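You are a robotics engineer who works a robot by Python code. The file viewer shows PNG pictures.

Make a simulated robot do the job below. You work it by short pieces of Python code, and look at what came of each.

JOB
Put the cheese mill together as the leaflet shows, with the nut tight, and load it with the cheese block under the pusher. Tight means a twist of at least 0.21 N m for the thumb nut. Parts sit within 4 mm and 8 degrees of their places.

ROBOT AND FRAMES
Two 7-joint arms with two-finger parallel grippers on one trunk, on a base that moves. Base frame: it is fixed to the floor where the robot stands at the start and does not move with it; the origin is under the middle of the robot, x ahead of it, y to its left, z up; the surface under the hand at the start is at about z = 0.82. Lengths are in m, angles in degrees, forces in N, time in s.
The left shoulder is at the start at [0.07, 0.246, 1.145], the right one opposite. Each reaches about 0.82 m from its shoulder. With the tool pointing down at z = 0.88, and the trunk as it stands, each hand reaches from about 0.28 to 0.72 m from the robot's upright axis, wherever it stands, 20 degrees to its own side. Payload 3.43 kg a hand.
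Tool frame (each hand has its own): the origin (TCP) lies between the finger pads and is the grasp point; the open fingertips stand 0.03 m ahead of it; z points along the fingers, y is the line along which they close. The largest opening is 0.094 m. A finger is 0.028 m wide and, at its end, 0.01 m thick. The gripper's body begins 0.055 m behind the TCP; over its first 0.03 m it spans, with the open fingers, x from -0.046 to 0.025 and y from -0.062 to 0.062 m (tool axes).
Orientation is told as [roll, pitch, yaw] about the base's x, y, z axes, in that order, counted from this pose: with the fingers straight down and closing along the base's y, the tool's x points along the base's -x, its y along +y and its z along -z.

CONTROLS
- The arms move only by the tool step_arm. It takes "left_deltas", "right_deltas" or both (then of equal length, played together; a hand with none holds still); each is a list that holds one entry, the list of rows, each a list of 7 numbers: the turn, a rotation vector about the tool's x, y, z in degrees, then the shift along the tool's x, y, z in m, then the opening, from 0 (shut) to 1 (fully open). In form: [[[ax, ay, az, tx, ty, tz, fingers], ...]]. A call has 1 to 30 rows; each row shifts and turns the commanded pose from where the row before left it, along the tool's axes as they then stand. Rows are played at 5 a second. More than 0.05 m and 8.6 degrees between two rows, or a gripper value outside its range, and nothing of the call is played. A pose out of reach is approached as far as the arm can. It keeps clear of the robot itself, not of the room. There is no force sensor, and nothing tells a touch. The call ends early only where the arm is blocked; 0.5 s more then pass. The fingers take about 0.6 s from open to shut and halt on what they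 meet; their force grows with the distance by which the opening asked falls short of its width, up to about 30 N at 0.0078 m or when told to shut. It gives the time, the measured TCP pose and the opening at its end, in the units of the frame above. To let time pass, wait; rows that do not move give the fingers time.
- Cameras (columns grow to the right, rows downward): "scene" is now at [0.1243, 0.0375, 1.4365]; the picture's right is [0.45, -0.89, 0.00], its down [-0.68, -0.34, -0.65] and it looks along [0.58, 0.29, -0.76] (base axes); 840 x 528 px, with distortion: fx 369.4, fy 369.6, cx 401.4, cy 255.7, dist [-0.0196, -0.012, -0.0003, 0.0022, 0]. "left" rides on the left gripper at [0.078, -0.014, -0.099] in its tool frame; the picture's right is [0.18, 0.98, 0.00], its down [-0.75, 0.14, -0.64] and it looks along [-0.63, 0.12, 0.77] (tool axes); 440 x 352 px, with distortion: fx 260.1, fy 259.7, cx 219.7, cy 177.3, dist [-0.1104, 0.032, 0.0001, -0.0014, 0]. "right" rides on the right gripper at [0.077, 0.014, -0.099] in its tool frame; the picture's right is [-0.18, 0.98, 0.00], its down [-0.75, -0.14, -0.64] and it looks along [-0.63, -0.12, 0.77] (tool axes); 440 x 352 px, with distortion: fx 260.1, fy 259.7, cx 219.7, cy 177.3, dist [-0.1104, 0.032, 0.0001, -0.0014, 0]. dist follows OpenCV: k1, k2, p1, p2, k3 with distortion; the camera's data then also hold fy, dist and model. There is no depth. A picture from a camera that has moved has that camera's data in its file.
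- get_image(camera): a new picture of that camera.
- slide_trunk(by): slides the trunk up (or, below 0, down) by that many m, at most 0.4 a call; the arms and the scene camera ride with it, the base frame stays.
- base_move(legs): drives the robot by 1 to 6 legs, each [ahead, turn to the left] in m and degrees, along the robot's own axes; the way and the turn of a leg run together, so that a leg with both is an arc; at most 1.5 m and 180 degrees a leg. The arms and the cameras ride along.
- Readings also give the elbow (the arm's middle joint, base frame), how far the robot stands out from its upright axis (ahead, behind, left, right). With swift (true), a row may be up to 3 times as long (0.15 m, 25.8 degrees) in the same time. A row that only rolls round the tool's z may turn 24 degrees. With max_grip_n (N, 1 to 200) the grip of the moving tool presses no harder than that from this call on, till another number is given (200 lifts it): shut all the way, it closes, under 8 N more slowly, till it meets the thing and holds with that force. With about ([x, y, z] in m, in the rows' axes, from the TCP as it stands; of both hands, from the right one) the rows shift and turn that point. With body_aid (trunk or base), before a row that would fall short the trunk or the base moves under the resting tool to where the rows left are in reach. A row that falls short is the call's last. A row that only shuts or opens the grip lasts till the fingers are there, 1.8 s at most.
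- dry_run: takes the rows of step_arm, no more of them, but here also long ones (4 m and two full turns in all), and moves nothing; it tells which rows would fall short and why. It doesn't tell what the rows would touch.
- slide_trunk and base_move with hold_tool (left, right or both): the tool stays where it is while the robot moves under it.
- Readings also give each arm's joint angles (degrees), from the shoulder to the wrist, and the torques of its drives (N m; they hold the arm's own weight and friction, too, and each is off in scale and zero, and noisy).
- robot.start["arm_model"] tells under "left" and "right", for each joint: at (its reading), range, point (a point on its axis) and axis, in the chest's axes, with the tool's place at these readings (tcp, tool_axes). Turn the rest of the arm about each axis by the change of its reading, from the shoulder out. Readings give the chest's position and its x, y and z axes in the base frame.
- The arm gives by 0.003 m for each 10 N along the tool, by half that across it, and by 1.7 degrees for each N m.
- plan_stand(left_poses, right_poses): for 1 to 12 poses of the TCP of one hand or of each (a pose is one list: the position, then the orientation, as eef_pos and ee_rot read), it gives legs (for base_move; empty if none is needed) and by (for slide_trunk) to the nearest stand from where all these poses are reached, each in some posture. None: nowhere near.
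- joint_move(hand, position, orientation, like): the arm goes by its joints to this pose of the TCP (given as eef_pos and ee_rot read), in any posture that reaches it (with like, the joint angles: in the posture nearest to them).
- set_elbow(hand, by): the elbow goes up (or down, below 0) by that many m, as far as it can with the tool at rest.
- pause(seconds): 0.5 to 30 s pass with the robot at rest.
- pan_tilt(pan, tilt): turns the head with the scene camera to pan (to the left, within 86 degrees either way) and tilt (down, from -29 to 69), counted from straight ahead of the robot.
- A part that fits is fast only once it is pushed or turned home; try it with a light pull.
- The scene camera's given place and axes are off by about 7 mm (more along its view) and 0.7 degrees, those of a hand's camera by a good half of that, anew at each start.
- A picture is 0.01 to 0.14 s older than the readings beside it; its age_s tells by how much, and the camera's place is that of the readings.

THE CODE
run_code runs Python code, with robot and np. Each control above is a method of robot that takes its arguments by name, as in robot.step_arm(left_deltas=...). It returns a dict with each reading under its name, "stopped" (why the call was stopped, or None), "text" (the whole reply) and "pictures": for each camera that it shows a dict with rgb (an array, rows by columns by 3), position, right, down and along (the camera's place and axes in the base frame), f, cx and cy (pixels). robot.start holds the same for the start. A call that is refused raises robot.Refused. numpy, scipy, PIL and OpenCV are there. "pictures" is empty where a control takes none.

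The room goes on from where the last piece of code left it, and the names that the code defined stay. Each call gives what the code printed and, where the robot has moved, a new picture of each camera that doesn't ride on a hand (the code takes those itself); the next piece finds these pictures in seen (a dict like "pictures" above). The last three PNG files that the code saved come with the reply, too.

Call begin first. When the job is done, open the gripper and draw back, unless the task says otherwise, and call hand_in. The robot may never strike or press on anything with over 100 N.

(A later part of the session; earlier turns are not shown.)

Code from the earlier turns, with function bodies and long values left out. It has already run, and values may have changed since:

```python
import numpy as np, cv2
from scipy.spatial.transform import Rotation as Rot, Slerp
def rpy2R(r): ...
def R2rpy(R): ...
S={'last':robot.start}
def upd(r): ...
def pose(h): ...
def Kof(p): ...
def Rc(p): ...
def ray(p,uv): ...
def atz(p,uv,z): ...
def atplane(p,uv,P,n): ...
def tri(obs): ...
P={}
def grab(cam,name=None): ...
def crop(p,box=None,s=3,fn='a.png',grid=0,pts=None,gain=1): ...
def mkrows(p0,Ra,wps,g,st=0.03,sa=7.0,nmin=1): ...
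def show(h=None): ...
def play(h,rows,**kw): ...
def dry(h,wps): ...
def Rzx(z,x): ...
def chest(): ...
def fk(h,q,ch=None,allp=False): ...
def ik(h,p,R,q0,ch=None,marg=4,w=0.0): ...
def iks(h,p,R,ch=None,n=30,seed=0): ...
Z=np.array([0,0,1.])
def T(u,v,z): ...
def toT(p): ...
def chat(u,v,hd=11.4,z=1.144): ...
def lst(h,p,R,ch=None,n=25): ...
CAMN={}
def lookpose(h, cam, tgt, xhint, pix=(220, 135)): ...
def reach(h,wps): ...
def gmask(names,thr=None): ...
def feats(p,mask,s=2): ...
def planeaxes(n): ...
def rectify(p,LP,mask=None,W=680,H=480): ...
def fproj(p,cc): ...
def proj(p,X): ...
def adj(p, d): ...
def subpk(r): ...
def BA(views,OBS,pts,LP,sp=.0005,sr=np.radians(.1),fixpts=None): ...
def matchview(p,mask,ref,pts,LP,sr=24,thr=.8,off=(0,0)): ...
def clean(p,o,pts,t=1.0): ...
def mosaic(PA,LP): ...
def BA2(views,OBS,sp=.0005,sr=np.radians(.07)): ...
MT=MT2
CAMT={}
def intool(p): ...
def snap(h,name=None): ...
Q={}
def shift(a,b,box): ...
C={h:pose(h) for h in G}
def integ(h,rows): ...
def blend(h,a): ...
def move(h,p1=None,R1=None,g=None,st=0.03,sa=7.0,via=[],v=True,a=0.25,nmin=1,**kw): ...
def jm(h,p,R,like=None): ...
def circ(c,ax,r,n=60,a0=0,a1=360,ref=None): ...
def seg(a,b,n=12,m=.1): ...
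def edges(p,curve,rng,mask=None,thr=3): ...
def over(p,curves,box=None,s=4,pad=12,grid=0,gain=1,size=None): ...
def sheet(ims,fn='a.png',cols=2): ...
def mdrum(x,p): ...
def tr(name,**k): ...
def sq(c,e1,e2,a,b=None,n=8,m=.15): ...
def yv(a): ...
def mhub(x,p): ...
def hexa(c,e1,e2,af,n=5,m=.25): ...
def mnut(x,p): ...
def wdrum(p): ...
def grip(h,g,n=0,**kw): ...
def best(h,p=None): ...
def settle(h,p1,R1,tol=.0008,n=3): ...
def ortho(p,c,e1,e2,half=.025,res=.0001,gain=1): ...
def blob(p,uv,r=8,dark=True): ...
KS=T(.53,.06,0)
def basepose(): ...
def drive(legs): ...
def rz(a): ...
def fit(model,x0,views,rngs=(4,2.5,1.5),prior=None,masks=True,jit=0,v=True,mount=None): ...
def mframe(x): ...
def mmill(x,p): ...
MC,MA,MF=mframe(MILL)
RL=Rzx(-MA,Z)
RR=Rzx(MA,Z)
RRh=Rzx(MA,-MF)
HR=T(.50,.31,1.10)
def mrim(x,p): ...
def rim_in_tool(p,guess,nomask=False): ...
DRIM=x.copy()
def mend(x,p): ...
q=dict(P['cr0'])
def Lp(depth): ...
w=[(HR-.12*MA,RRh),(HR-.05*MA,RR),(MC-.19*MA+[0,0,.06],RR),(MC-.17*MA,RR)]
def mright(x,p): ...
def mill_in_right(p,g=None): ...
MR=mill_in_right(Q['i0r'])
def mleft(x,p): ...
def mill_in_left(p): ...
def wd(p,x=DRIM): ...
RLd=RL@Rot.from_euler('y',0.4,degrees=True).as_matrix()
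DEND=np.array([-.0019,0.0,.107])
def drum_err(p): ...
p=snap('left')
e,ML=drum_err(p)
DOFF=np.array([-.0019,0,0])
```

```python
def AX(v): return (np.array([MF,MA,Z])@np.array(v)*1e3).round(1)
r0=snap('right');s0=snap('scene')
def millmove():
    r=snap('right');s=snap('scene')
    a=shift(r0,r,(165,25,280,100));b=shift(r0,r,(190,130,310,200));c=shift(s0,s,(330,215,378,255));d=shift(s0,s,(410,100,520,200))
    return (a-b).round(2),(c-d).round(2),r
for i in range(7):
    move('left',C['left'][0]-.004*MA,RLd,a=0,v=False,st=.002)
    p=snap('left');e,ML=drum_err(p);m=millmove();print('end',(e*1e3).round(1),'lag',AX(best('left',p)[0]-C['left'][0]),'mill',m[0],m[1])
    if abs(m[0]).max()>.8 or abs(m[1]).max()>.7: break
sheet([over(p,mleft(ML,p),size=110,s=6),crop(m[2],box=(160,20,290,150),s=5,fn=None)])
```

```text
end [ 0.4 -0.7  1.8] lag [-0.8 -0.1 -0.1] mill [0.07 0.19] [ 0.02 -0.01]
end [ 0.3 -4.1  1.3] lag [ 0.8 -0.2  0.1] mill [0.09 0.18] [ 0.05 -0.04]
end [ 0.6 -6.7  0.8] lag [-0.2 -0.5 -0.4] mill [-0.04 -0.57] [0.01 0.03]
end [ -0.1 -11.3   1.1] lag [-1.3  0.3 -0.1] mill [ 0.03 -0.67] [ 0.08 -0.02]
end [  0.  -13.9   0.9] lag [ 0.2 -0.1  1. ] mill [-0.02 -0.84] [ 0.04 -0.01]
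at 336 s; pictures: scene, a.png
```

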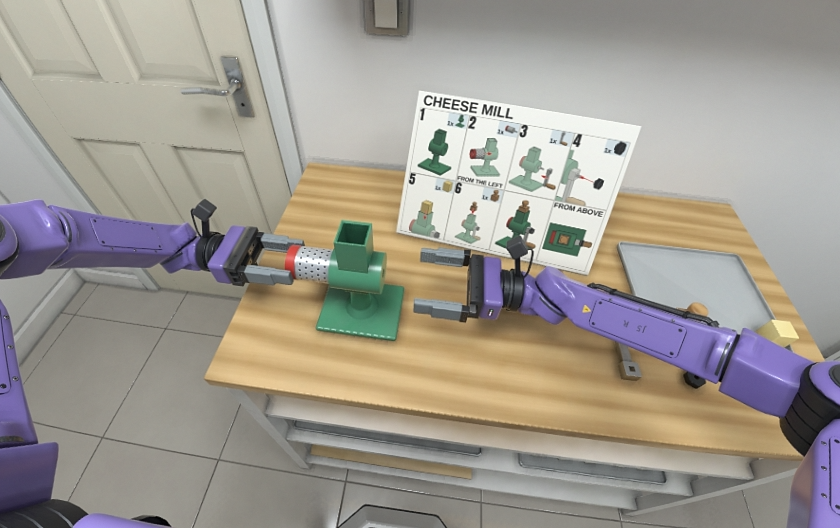

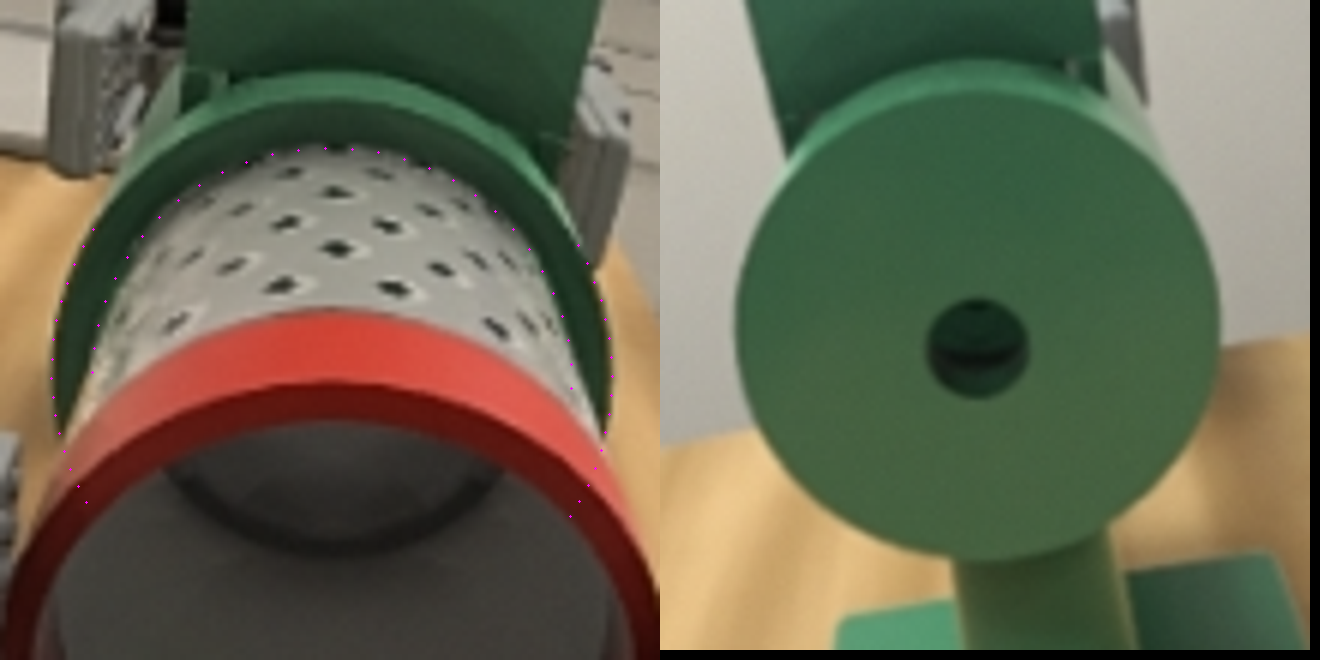

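```python
def millmove():
    r=snap('right');s=snap('scene')
    a=shift(r0,r,(165,100,280,140));b=shift(r0,r,(190,140,310,200));c=shift(s0,s,(333,215,378,252));d=shift(s0,s,(410,100,520,200))
    return (a-b).round(2),(c-d).round(2),r
def mleft(x,p):
    c=x[:3];d=p['position']-c
    return [circ(c,MA,.035,16,55,95,ref=d),circ(c,MA,.035,16,265,305,ref=d),circ(c,MA,.035,16,-35,35,ref=d)]
for i in range(10):
    move('left',C['left'][0]-.005*MA,RLd,a=0,v=False,st=.0025)
    p=snap('left');b=best('left',p);m=millmove();print('end',AX(b[0]+b[1]@DEND-MC),'lag',AX(b[0]-C['left'][0]),'mill',m[0],m[1],'rim',(rim_in_tool(p,DRIM,True)[0]*1e3).round(2))
    if abs(m[0]).max()>.8 or abs(m[1]).max()>.7: break
sheet([crop(p,box=(130,30,310,210),s=4,fn=None),crop(m[2],box=(160,20,290,150),s=5,fn=None)])
```

```text
end [ -0.2 -20.2   0.3] lag [-0.4 -0.8 -0.3] mill [0.09 0.59] [ 0.34 -0.01] rim [-1.24  0.58 17.15]
end [  0.7 -24.6  -0.5] lag [ 0.5 -0.1 -0.9] mill [0.06 0.78] [ 0.43 -0.01] rim [-1.24  0.58 17.16]
end [ -0.3 -30.    0.3] lag [-0.3 -0.6 -0.1] mill [0.05 0.8 ] [0.38 0.02] rim [-1.23  0.58 17.14]
end [ -0.6 -35.1   1.3] lag [-0.9 -0.7  0.8] mill [0.1  0.86] [0.4  0.02] rim [-1.23  0.57 17.14]
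at 340 s; pictures: scene, a.png
```

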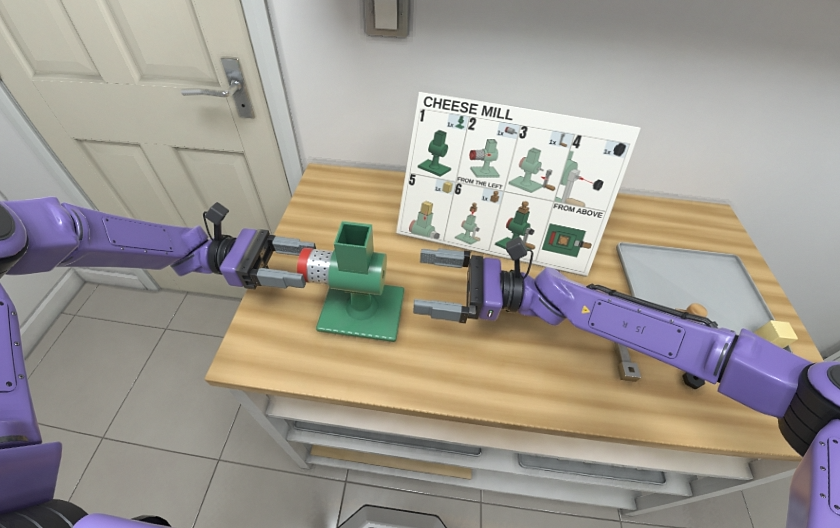

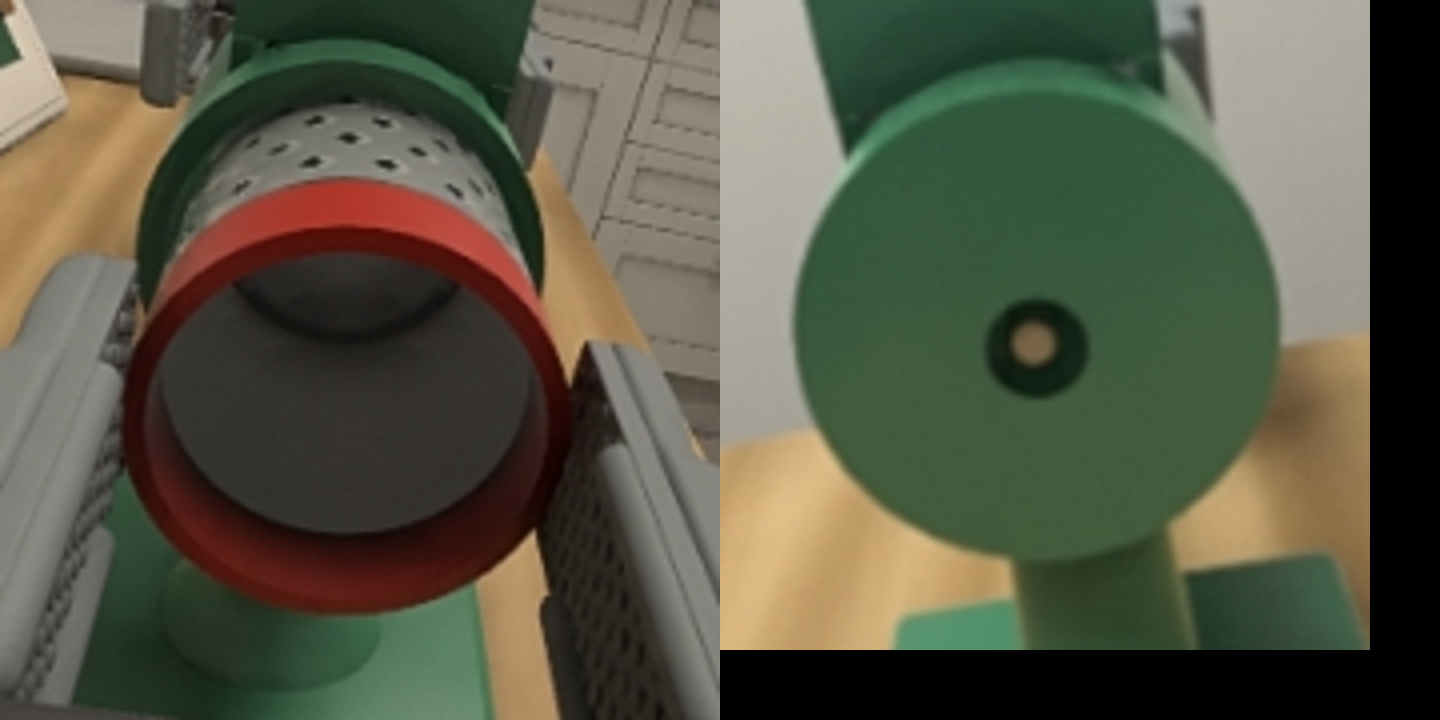

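```python
def face_in_right(p):
    m=lambda x,p:[circ(x,MA,.035,40,60,300,ref=p['position']-x)]
    return fit(m,MR[:3],[p],rngs=(4,2,1.5),v=False)
f0=face_in_right(r0);t0=r0['tool'][1].T@(f0-r0['tool'][0])
def stepin(d,st=.0025):
    move('left',C['left'][0]-d*MA,RLd,a=0,v=False,st=st)
    p=snap('left');b=best('left',p);r=snap('right');f=face_in_right(r);t=r['tool'][1].T@(f-r['tool'][0])
    print('end',AX(b[0]+b[1]@DEND-MC),'lag',AX(b[0]-C['left'][0]),'mill',((t-t0)*1e3).round(1),'rim',(rim_in_tool(p,DRIM,True)[0]*1e3).round(2),S['last']['left_joint torques'])
    return p,r,np.linalg.norm(t-t0),(b[0]-C['left'][0])@MA
for i in range(7):
    p,r,m,lag=stepin(.005)
    if m>.0015 or lag>.002: break
sheet([crop(p,box=(130,30,310,210),s=4,fn=None),crop(r,box=(160,20,290,150),s=5,fn=None)])
```

```text
end [ -0.9 -40.    1.3] lag [-1.1 -0.6  0.8] mill [-0.   0.   0.1] rim [-1.24  0.6  17.14] [17.25, -2.91, 6.6, -2.33, 0.83, -0.31, 0.03]
end [  0.2 -45.9   1.6] lag [ 0.1 -1.5  1.1] mill [-0.   0.1  0.1] rim [-1.25  0.59 17.15] [16.82, -2.87, 6.56, -2.4, 0.85, -0.3, 0.03]
end [ -0.2 -50.6   2.4] lag [-0.4 -1.1  1.8] mill [ 0. -0.  0.] rim [-1.12  0.56 16.92] [17.15, -2.78, 6.81, -2.74, 0.9, -0.47, 0.13]
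end [ -1.2 -54.8   2. ] lag [-1.5 -0.4  1.4] mill [ 0.1 -0.  -0. ] rim [-1.04  0.57 16.77] [17.41, -2.82, 6.88, -2.77, 0.85, -0.41, 0.13]
end [ -0.2 -60.2   2.9] lag [-0.4 -0.7  2.3] mill [ 0.1 -0.1  0.1] rim [-1.03  0.57 16.77] [16.97, -2.78, 6.68, -2.78, 0.85, -0.52, 0.13]
end [ -0.3 -65.6   1.6] lag [-0.6 -1.2  1.1] mill [ 0.  -0.   0.1] rim [-1.02  0.59 16.76] [16.9, -2.48, 6.52, -2.27, 0.79, -0.37, 0.07]
end [ -0.9 -70.1   1.2] lag [-1.3 -0.6  0.4] mill [ 0. -0.  0.] rim [-1.03  0.58 16.77] [16.69, -2.24, 6.31, -2.17, 0.56, -0.44, 0.05]
at 346 s; pictures: scene, a.png
```

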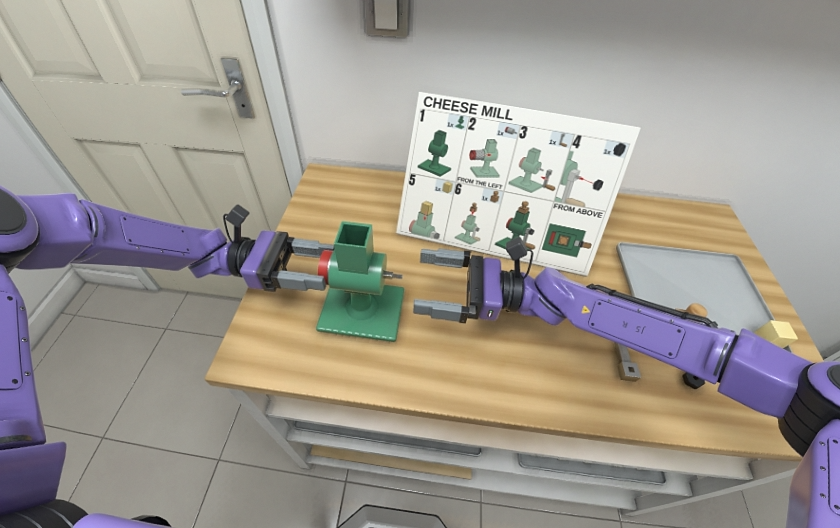

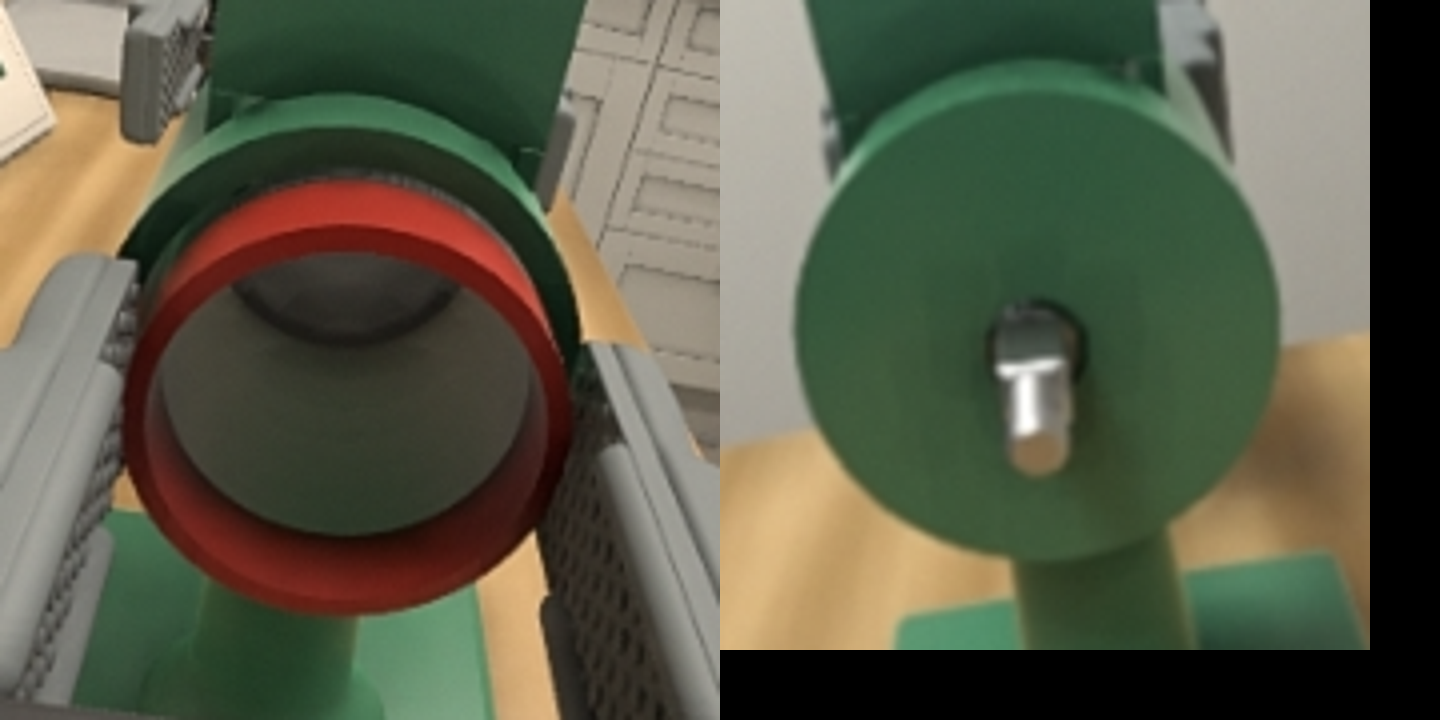

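```python
move('left',C['left'][0]-.0008*Z+.0004*MF,RLd,a=0,v=False)
ra=snap('right')
for i in range(7):
    p,r,m,lag=stepin(.0015);print('   tip px',shift(ra,r,(214,98,234,120)).round(2))
    if m>.001 or lag>.0015: break
sheet([crop(p,box=(130,30,310,210),s=4,fn=None),crop(r,box=(160,20,290,150),s=5,fn=None),crop(snap('scene'),box=(270,200,430,340),s=4,fn=None)])
```

```text
end [ -0.8 -70.7   0.8] lag [-1.4  0.3  0.8] mill [ 0.   0.1 -0. ] rim [-1.01  0.57 16.74] [16.86, -2.84, 6.3, -2.81, 0.63, -0.48, 0.12]
   tip px [0.55 0.82]
end [  0.2 -73.1   0.7] lag [-0.3 -0.6  0.5] mill [-0.   0.2 -0.1] rim [-1.03  0.59 16.77] [17.02, -2.65, 6.12, -2.35, 0.67, -0.11, 0.07]
   tip px [1.06 2.36]
end [  0.1 -75.5   0.6] lag [-0.8 -1.6  0.4] mill [-0.1  0.1  0. ] rim [-1.07  0.58 16.81] [17.25, -2.65, 6.04, -2.13, 0.46, -0.27, 0.07]
   tip px [0.76 3.76]
end [  0.1 -75.6   0.4] lag [-0.9 -0.1  0.2] mill [ 0.1 -0.  -0.5] rim [-1.06  0.56 16.8 ] [16.57, -3.95, 6.61, -1.44, 0.16, -0.36, 0.12]
   tip px [0.53 4.08]
end [  0.  -75.6   0.5] lag [-0.7  1.3  0.1] mill [ 0.   0.1 -0.7] rim [-1.08  0.56 16.83] [16.09, -4.1, 7.22, -1.16, 0.37, -0.28, 0.1]
   tip px [0.64 4.31]
end [ -1.  -75.7   0.9] lag [-1.3  2.7  0.5] mill [-0.   0.3 -1.1] rim [-1.08  0.56 16.85] [15.79, -4.44, 7.4, -1.43, 0.48, -0.13, 0.11]
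   tip px [0.91 4.51]
at 349 s; pictures: scene, a.png
```

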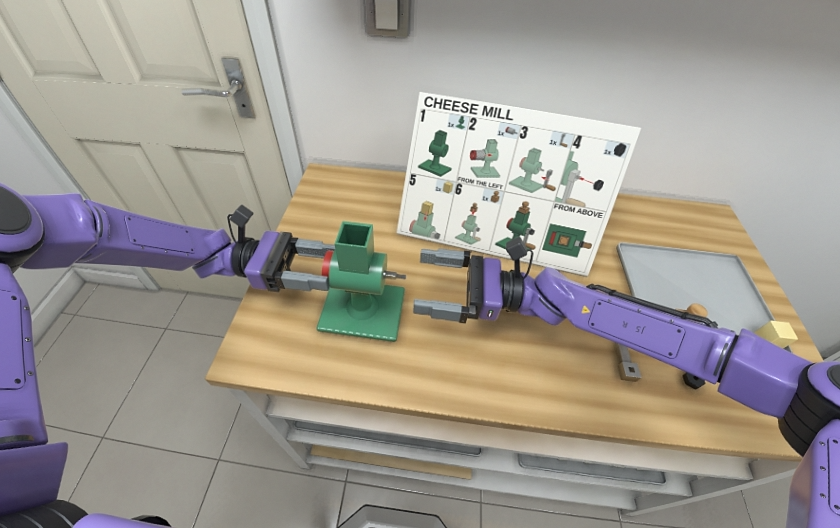

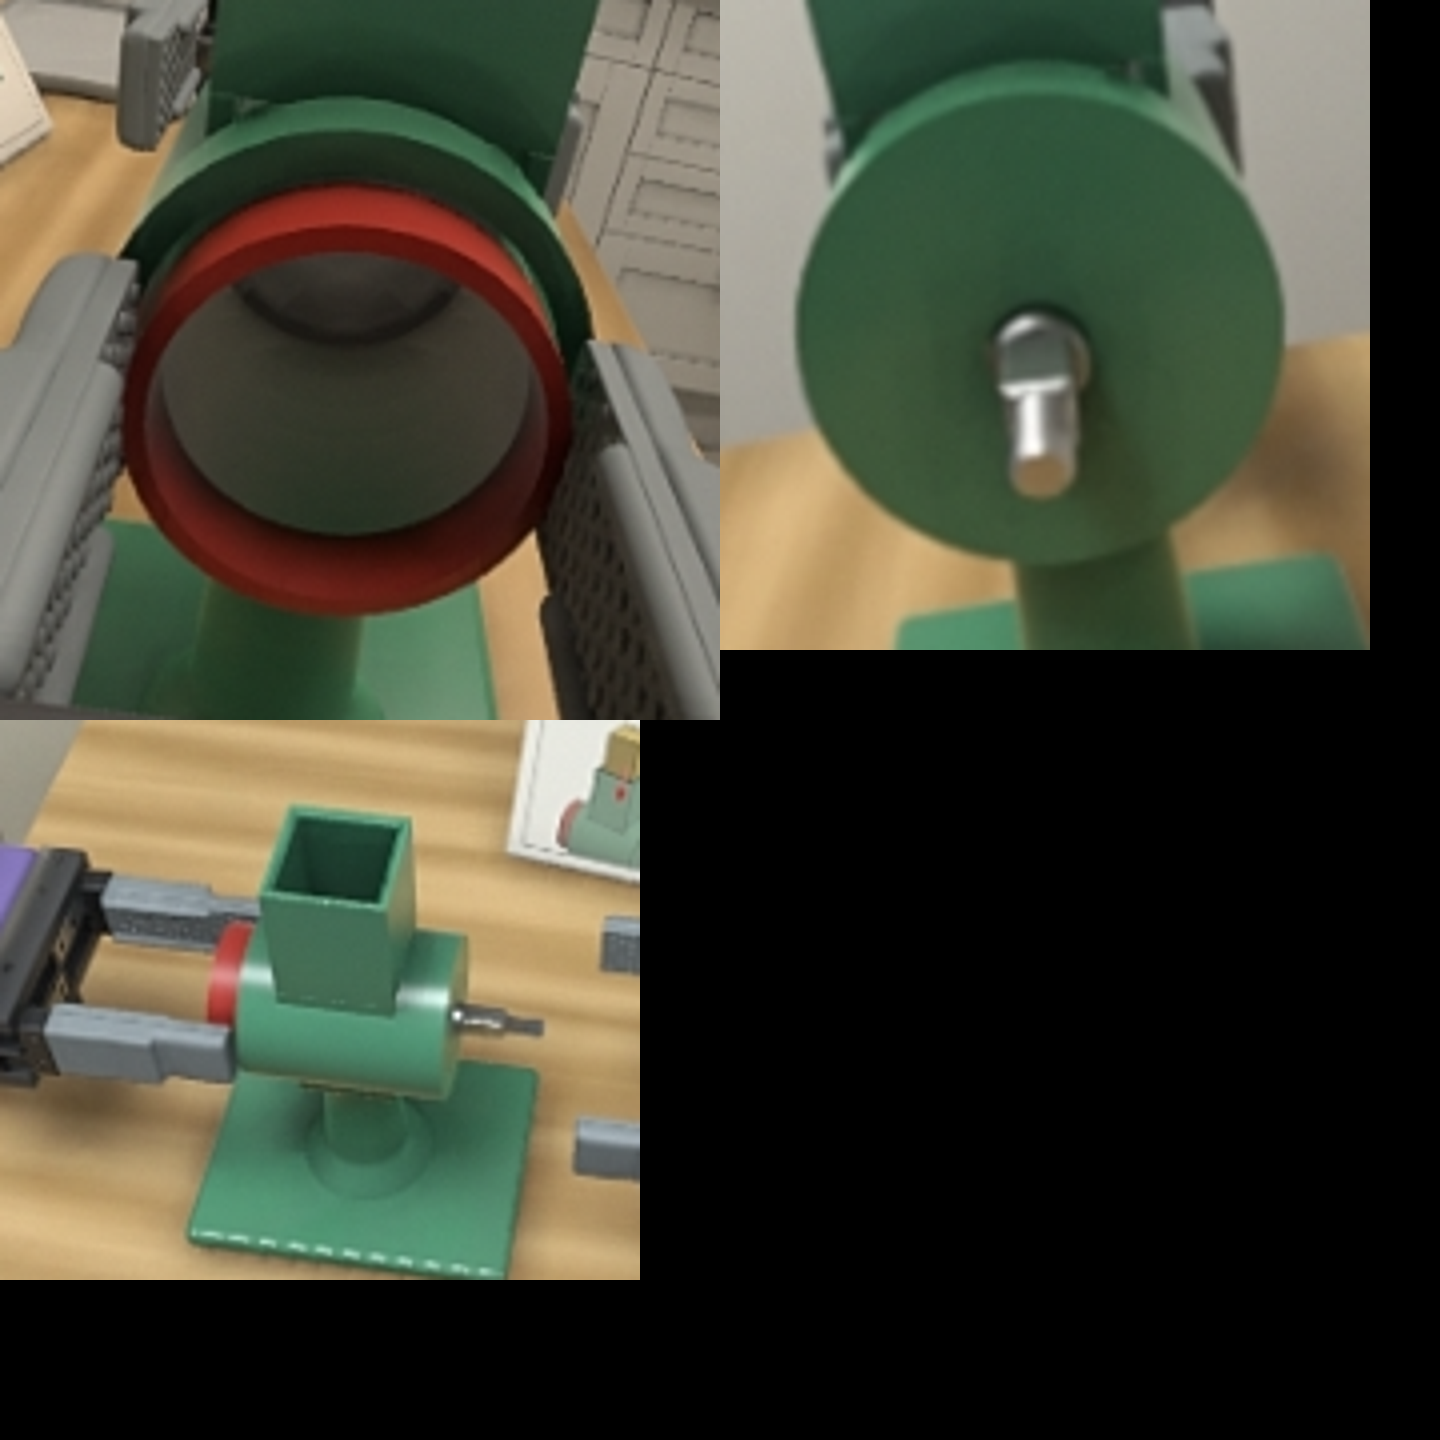

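```python
p,r,m,lag=stepin(-.0032)
names=[]
for i,(d,a) in enumerate([(.135,0),(.135,45),(.135,90),(.135,0),(.135,-45),(.135,-90)]):
    w=[(MC-d*MA,RR@rz(a))]
    if reach('right',w): move('right',*w[0],st=.015,sa=8);snap('right','q%d'%i);names.append('q%d'%i)
sheet([crop(Q[k],box=(188,110,258,185),s=7,fn=None,grid=10) for k in names],cols=3)
```

```text
end [ -0.6 -74.9   1.1] lag [-1.   0.3  0.9] mill [ 0.2 -0.  -0.4] rim [-1.1   0.57 16.87] [17.61, -2.76, 6.88, -1.5, 0.6, -0.34, 0.08]
right err [-0.   0.2 -0.3] [-0.2 -0.   0.2] gap 0.0937 q [ 73  40  80  92  25 -44  68] el [0.38 0.09 1.06] trunk 1.1398
right err [ 1.5  1.3 -0. ] [-0.3  0.  -0. ] gap 0.0937 q [ 80  38  72  92  35 -46 107] el [0.39 0.1  1.09] trunk 1.1406
right err [-0.3 -0.  -0.3] [0.3 0.3 0.1] gap 0.0937 q [ 86  37  63  92  47 -49 146] el [0.4  0.11 1.11] trunk 1.1406
right err [-0.2  1.2 -0.8] [-0.3 -0.1 -0.1] gap 0.0937 q [ 75  40  78  93  26 -44  67] el [0.38 0.09 1.07] trunk 1.1367
right err [ 0.7 -0.2 -1.5] [ 0.2 -0.1 -0.1] gap 0.0937 q [ 65  40  90  92  13 -44  30] el [0.37 0.09 1.05] trunk 1.1419
right err [-0.  -0.  -0.9] [ 0.1  0.1 -0. ] gap 0.0937 q [ 58  40  99  92   1 -44  -6] el [0.36 0.09 1.02] trunk 1.1395
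at 362 s; pictures: scene, a.png
```

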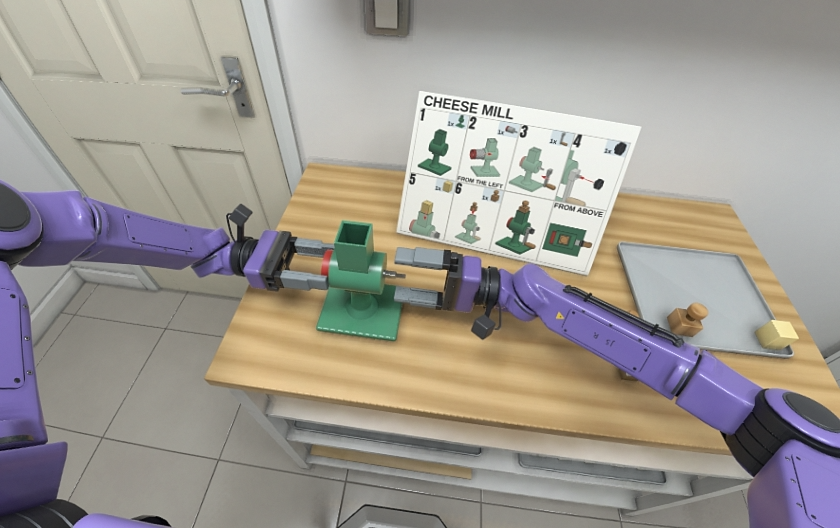

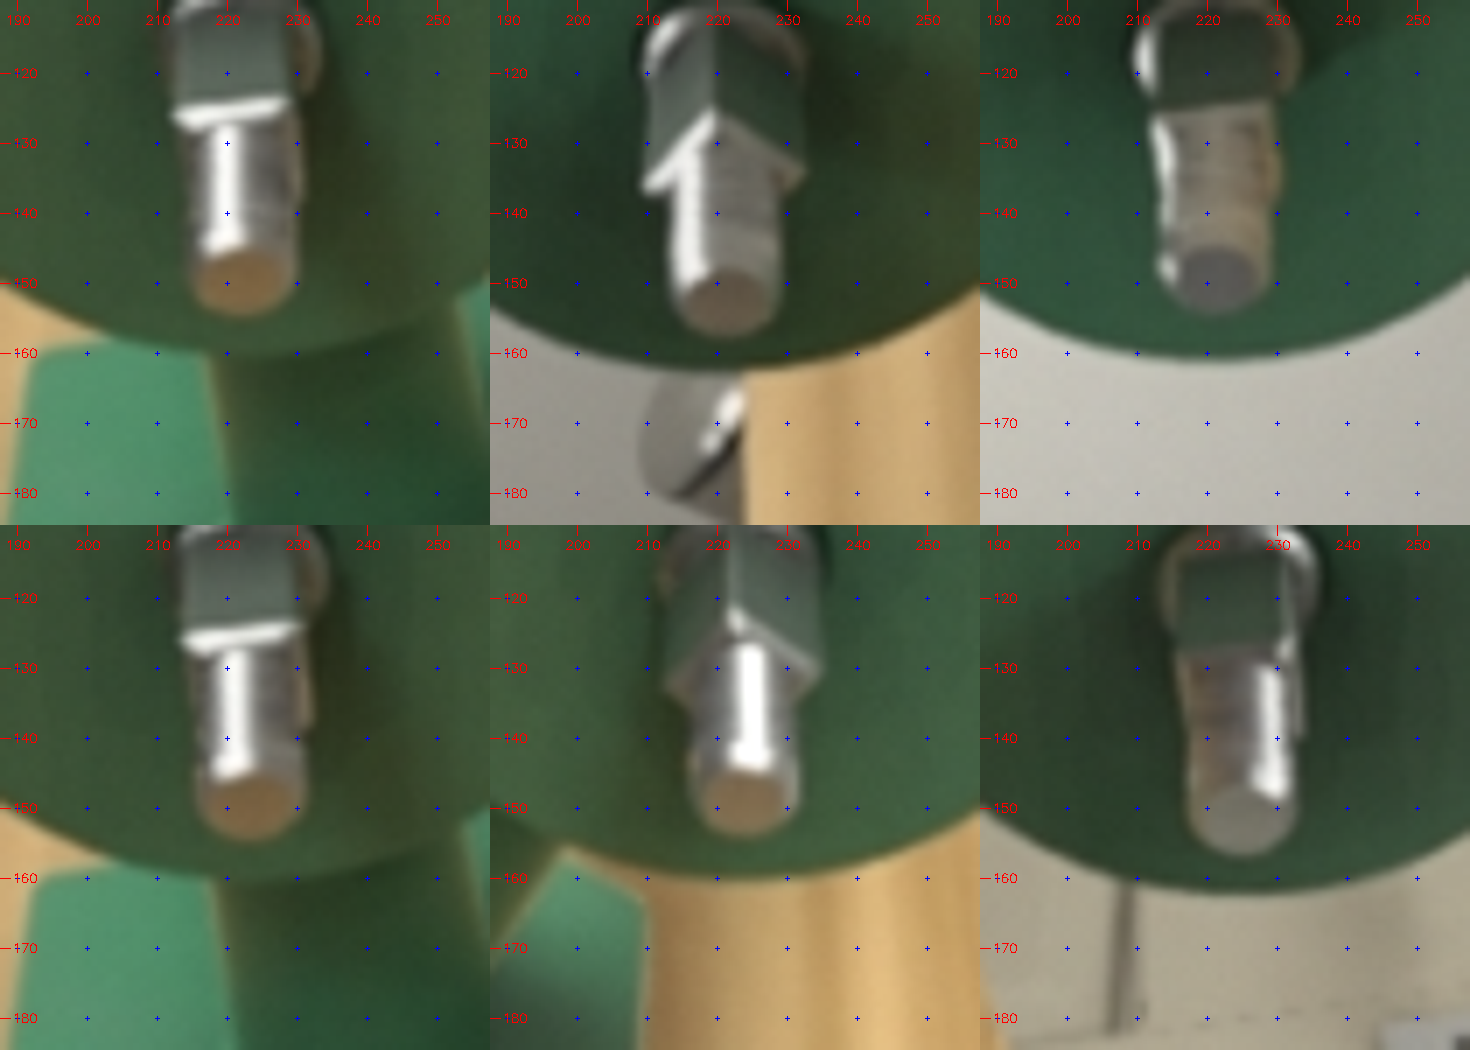

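```python
fs=[face_in_right(Q[k]) for k in names];print([AX(f-MC) for f in fs]);FC=np.mean(fs+[f0],0);print('face',AX(FC-MC))
def tied(p,f=None):
    f=face_in_right(p) if f is None else f;q=dict(p);q['position']=p['position']-(f-FC);q['tool']=(p['tool'][0]-(f-FC),p['tool'][1]);return q
QT={k:tied(Q[k],f) for k,f in zip(names,fs)}
tips=dict(q0=(222.1,149.7),q1=(221.1,152.7),q2=(221,149.6),q3=(223.3,149.8),q4=(223.8,149.4),q5=(225,152))
TIP,e=tri([(QT[k],v) for k,v in tips.items()]);print('tip',AX(TIP-FC),e)
for k,a,b in [('q1',(209.5,136.5),(232.5,134)),('q4',(212.5,132.5),(235,130)),('q0',(212.5,125.3),(229,123)),('q3',(213.3,125),(230,122.8)),('q2',(212.5,125.7),(229,123.7))]:
    A=atplane(QT[k],a,TIP+.016*MA,MA);B=atplane(QT[k],b,TIP+.016*MA,MA);d=RR.T@(B-A);print(k,np.degrees(np.arctan2(-d[0],d[1])).round(1),np.linalg.norm(d).round(4),AX((A+B)/2-TIP))
sheet([ortho(QT[k],TIP+.016*MA,-MF,-Z,half=.01,res=.00004) for k in names],cols=3)
```

```text
[array([  1. , -83. ,  -0.1]), array([ -0.3, -83.3,   0.1]), array([  5.5, -91.8,   2.4]), array([  0.1, -83. ,   0.1]), array([  1.2, -82.9,   0.6]), array([  1.2, -82.5,   0.4])]
face [  1.4 -84.1   0.3]
tip [ -0.1 -37.3  -1. ] [[-0.2, 0.5], [0.6, 0.3], [-2.6, -0.8], [0.1, 0.5], [-0.4, 0.0], [-0.7, -0.6]]
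q1 48.3 0.0126 [ 0.2 16.   0.6]
q4 -42.0 0.0124 [-0.5 16.   1.1]
q0 1.4 0.0089 [ 0.4 16.   5.8]
q3 2.0 0.009 [ 0.2 16.   6. ]
q2 92.6 0.0083 [ 3.5 16.  -1.6]
at 362 s; pictures: a.png
```

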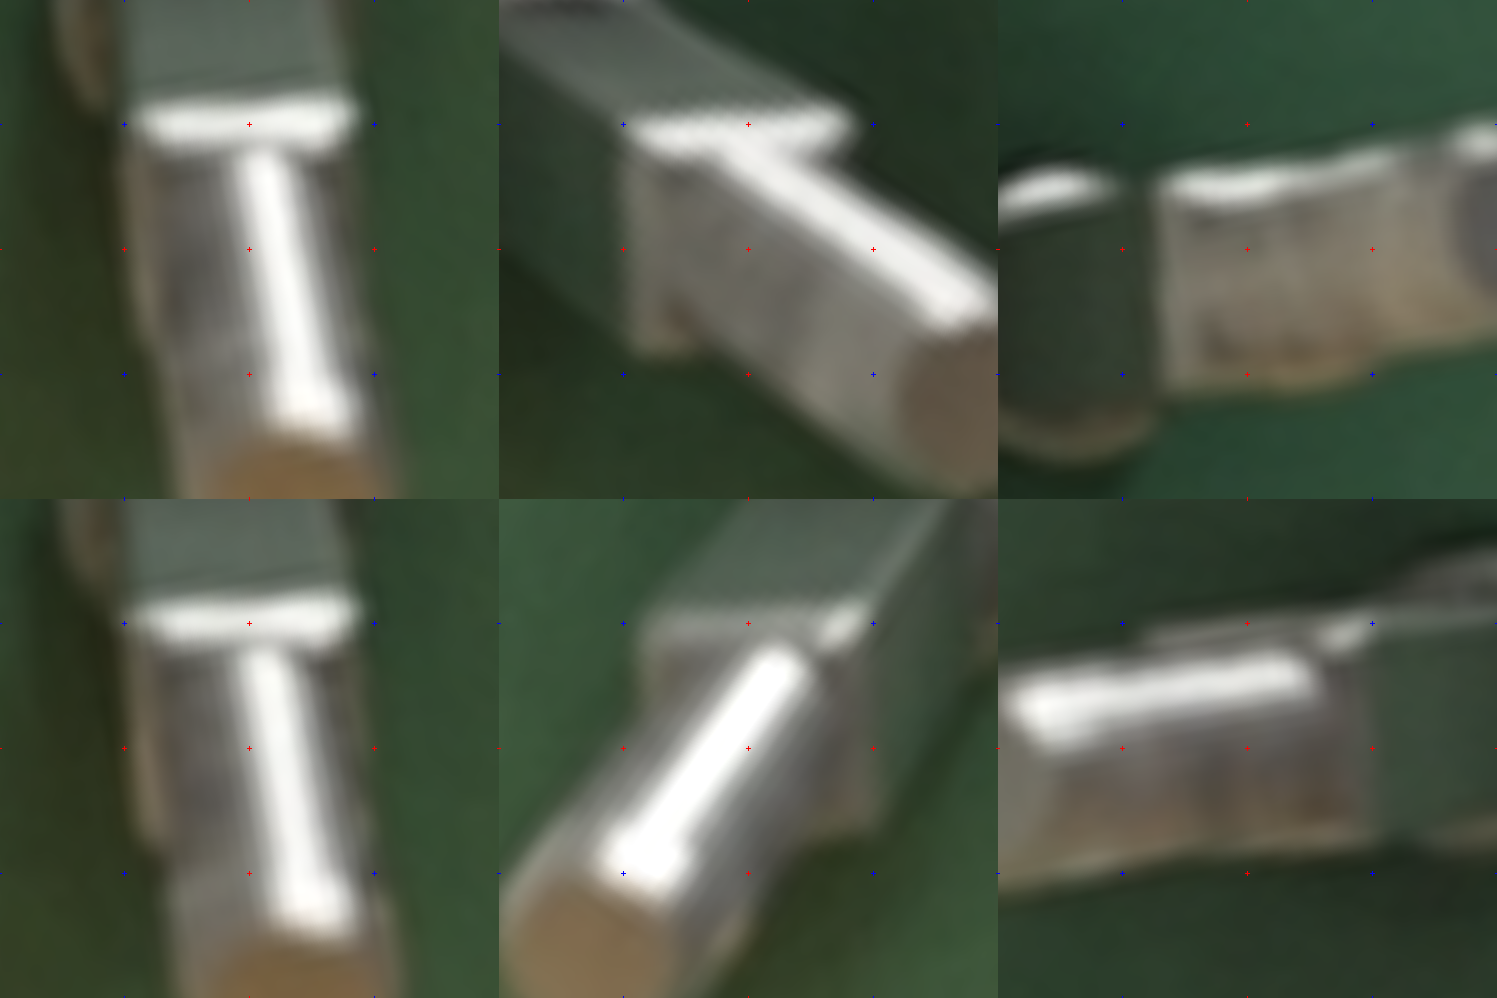

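```python
FC=MC-.083*MA+.0006*MF
def face_in_right(p,a0=75):
    m=lambda x,p:[circ(x,MA,.035,40,a0,360-a0,ref=p['position']-x)]
    return fit(m,FC,[p],rngs=(4,2,1.5),v=False,prior=np.array([.003]*3))
fs=[face_in_right(Q[k]) for k in names];print([AX(f-MC) for f in fs]);FC=np.mean(fs+[f0],0);print('face',AX(FC-MC))
QT={k:tied(Q[k],f) for k,f in zip(names,fs)}
TIP,e=tri([(QT[k],v) for k,v in tips.items()]);print('tip',AX(TIP-FC),e)
Rd=rpy2R([0,0,11.4])
w=[(MC-.22*MA,RR@rz(-90)),(T(.55,.26,1.0),Rzx(MA-Z,-MF)),(KS+[0,0,.97],Rd),(KS+[0,0,.90],Rd)]
if reach('right',w): move('right',*w[-1],via=w[:-1],g=.5,st=.025)
p=snap('right','k5')
def mhub2(x,p):
    e1,e2=yv(x[3]);return sq(x[:3],e1,e2,.026)+sq(x[:3],e1,e2,.0096,n=5,m=.25)
x=fit(mhub2,np.r_[KS[:2],.838,np.radians(11.4)],[p],rngs=(5,3,2,1.5),prior=np.array([.01,.01,.001,.1]),masks=False)
sheet([over(p,mhub2(x,p),size=100,s=6)])
```

```text
[array([  1. , -83.1,  -0.1]), array([ -0.4, -83. ,   0. ]), array([ -0.3, -84. ,   2. ]), array([  0.1, -83. ,   0.1]), array([  1.1, -83. ,   0.6]), array([  1.1, -82.6,   0.5])]
face [  0.5 -83.    0.2]
tip [  0.  -37.6  -0.7] [[-0.1, 0.1], [0.1, 0.1], [-0.1, -0.0], [0.3, 0.1], [0.2, -0.1], [0.1, -0.3]]
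right err [-3.1 -1.3  2.1] [-0.1  0.3 -0.3] gap 0.0468 q [105  81  67 115 -62 -98  64] el [ 0.26 -0.05  1.15] trunk 1.1362
n 52 med 0.12 x [0.5087 0.1642 0.8372 0.2054] sd [0.0002 0.0001 0.0005 0.0084]
at 367 s; pictures: scene, a.png
```

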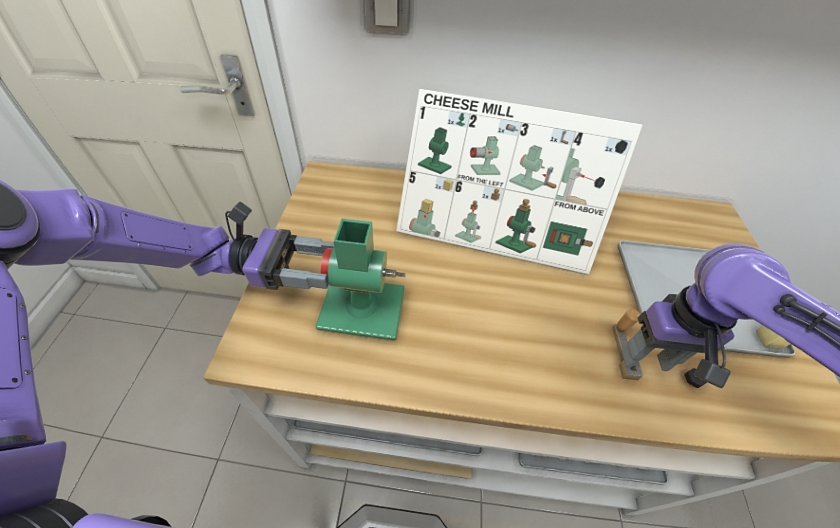

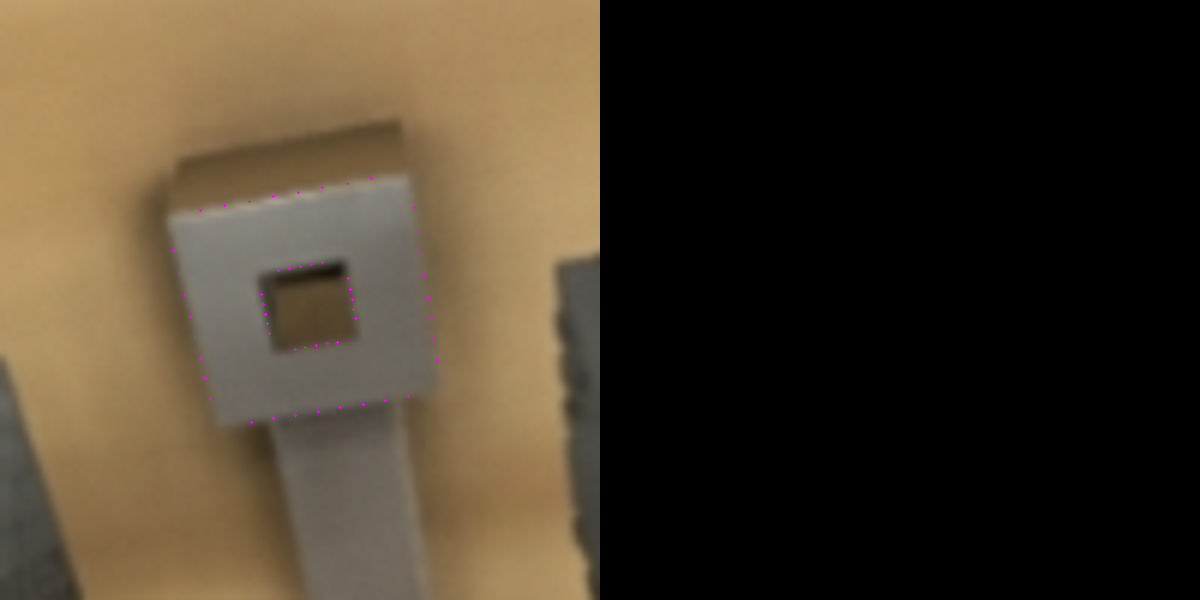

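```python
HB=x.copy()
for i,yw in enumerate((-60,80)):
    move('right',np.r_[HB[:2],.925],rpy2R([0,0,yw]),sa=8);snap('right','k%d'%(6+i))
move('right',np.r_[HB[:2],.925],Rd,sa=8);snap('right','k8')
vs=[Q['k%d'%i] for i in(5,6,7,8)]
HB=fit(mhub,np.r_[HB,.026,.0096],vs,rngs=(3,2,1.5),jit=.0006,masks=False);print(np.degrees(HB[3]))
Rg=rpy2R([0,0,np.degrees(HB[3])]);HW_,HH_=HB[4],HB[5]
def hub_in_tool(p,g,sides=True):
    t=intool(p)
    def m(x,p):
        e1,e2=yv(x[3]);o=sq(x[:3],e1,e2,HW_,n=10);return (o if sides else [o[1],o[3]])+sq(x[:3],e1,e2,HH_,n=6,m=.2)
    x=fit(m,g,[t],rngs=(3,2,1.5),masks=False,v=False,prior=np.array([.005,.005,.002,.05]));return x,over(t,m(x,t),size=80,s=8)
move('right',np.r_[HB[:2],.868],Rg,st=.015)
for z in (.020,.020,.020):
    p=snap('right');tp,tR=p['tool'];x,im=hub_in_tool(p,np.r_[tR.T@(HB[:3]-tp),0]);print('hub',x.round(4))
    d=x[:3]-[0,0,z]
    if np.linalg.norm(d)<.0009: break
    move('right',C['right'][0]+Rg@d,Rg,st=.006,a=0,v=False)
p=snap('right','k9');tp,tR=p['tool'];x,im=hub_in_tool(p,np.r_[tR.T@(HB[:3]-tp),0]);print('hub',x.round(4),best('right',p)[0]);sheet([im])
```

```text
right err [-0.5  0.5  0.8] [-0.  -0.1  0. ] gap 0.0468 q [ 113   80   62  115  -58 -100  137] el [ 0.25 -0.05  1.16] trunk 1.1362
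right err [-0.3  0.8  0.8] [ 0.   0.1 -0.1] gap 0.0468 q [ 112   80   63  115  -57 -101   -3] el [ 0.26 -0.06  1.15] trunk 1.1331
right err [-1.3  0.1 -0.4] [-0.1  0.1  0.2] gap 0.0468 q [ 118   80   57  115  -57 -100   65] el [ 0.25 -0.05  1.15] trunk 1.1331
n 208 med 0.13 x [0.5076 0.1635 0.8394 0.2009 0.0254 0.0094] sd [0.0004 0.0003 0.001  0.0045 0.0002 0.0001]
11.513540230616053
right err [ 0.9 -0.4 -0.1] [ 0.1 -0.3  0.1] gap 0.0468 q [114  77  51 114 -67 -87  60] el [ 0.26 -0.05  1.16] trunk 1.1368
hub [0.0014 0.0006 0.0281 0.0013]
hub [-0.0002 -0.0009  0.0213  0.0088]
hub [0.0003 0.0004 0.0201 0.0043]
hub [0.0003 0.0004 0.0201 0.0044] [0.50620093 0.16296033 0.85969666]
at 379 s; pictures: scene, a.png
```

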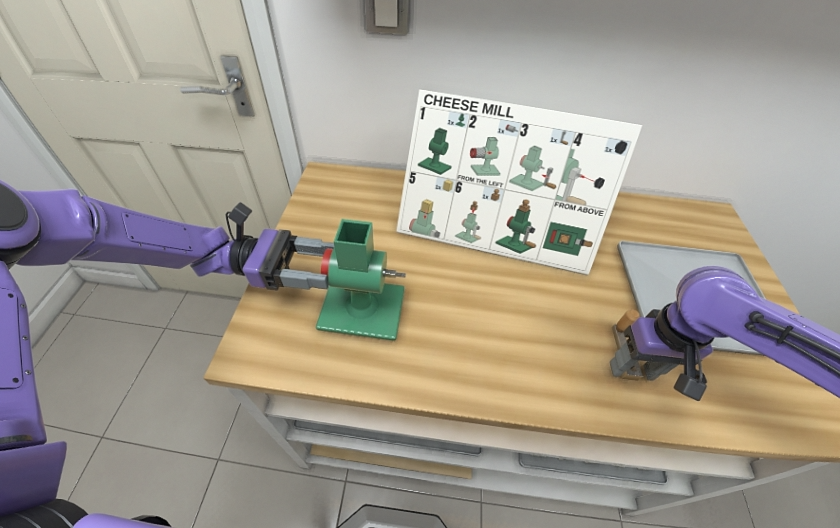

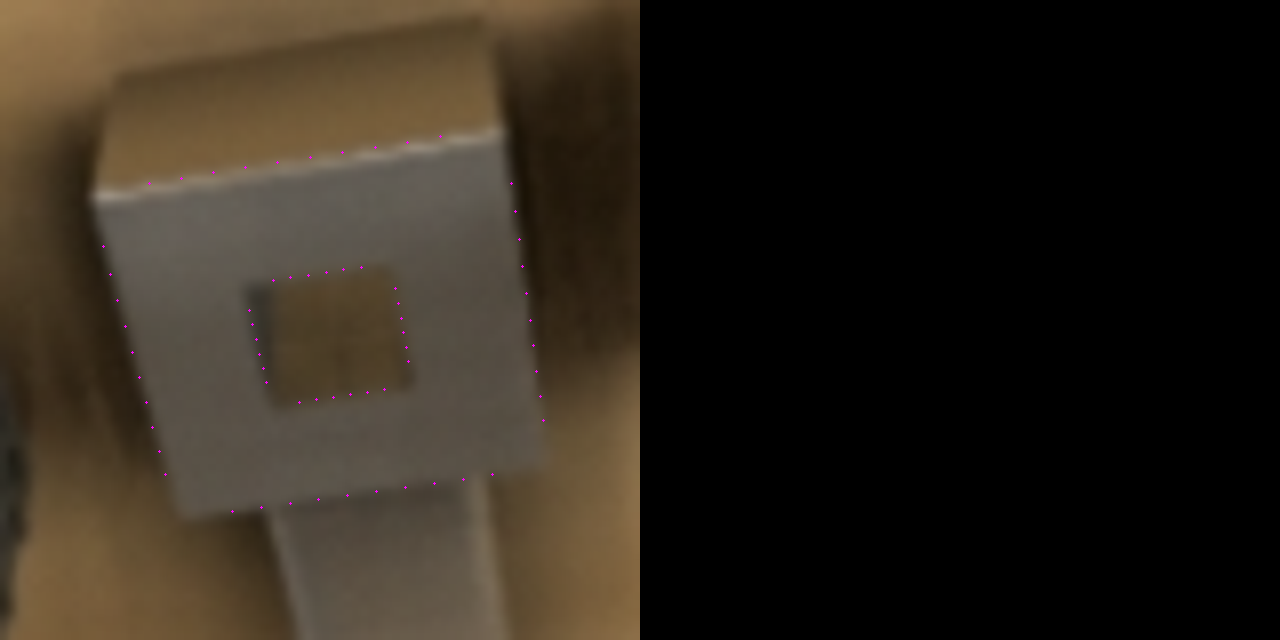

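```python
move('right',C['right'][0]-[0,0,.002],Rg,a=0,v=False)
x,im0=hub_in_tool(snap('right'),x-[0,0,.002,0]);print(x.round(4))
grip('right',0,max_grip_n=200);p=snap('right','kh0');xh,im1=hub_in_tool(p,x*[1,0,1,0],False);print(xh.round(4))
move('right',C['right'][0]+[0,0,.03],Rg,st=.008);xh,im2=hub_in_tool(snap('right','kh1'),xh,False);print(xh.round(4))
RK=RR@rz(2.5)
w=[(KS+[0,0,1.0],Rg),(T(.56,.20,1.02),rpy2R([0,0,11.4+50])),(T(.58,.28,1.02),Rzx(MA-Z,MA+Z)),(FC-.12*MA+[0,0,.02],RK)]
for a,b in w: print(toT(a).round(2),'arm dir',toT(-b[:,0]).round(2),'z',toT(b[:,2]).round(2))
print(reach('right',w))
sheet([im0,im1,im2])
```

```text
[ 0.0004 -0.0004  0.0184  0.0072]
right gap 0.0251 
[ 0.0004  0.0001  0.0173 -0.009 ]
right err [-0.4 -0.3  1.1] [-0.1 -0.2  0.1] gap 0.0251 q [115  78  51 115 -65 -90  61] el [ 0.26 -0.05  1.16] trunk 1.1455
[-0.0028 -0.0003  0.0217 -0.0035]
[0.53 0.06 1.  ] arm dir [1. 0. 0.] z [ 0.  0. -1.]
[0.56 0.2  1.02] arm dir [0.64 0.77 0.  ] z [ 0.  0. -1.]
[0.58 0.28 1.02] arm dir [-0.01 -0.71 -0.71] z [ 0.01  0.71 -0.71]
[0.59 0.38 0.96] arm dir [-0.04  0.   -1.  ] z [0.02 1.   0.  ]
True
at 381 s; pictures: scene, a.png
```

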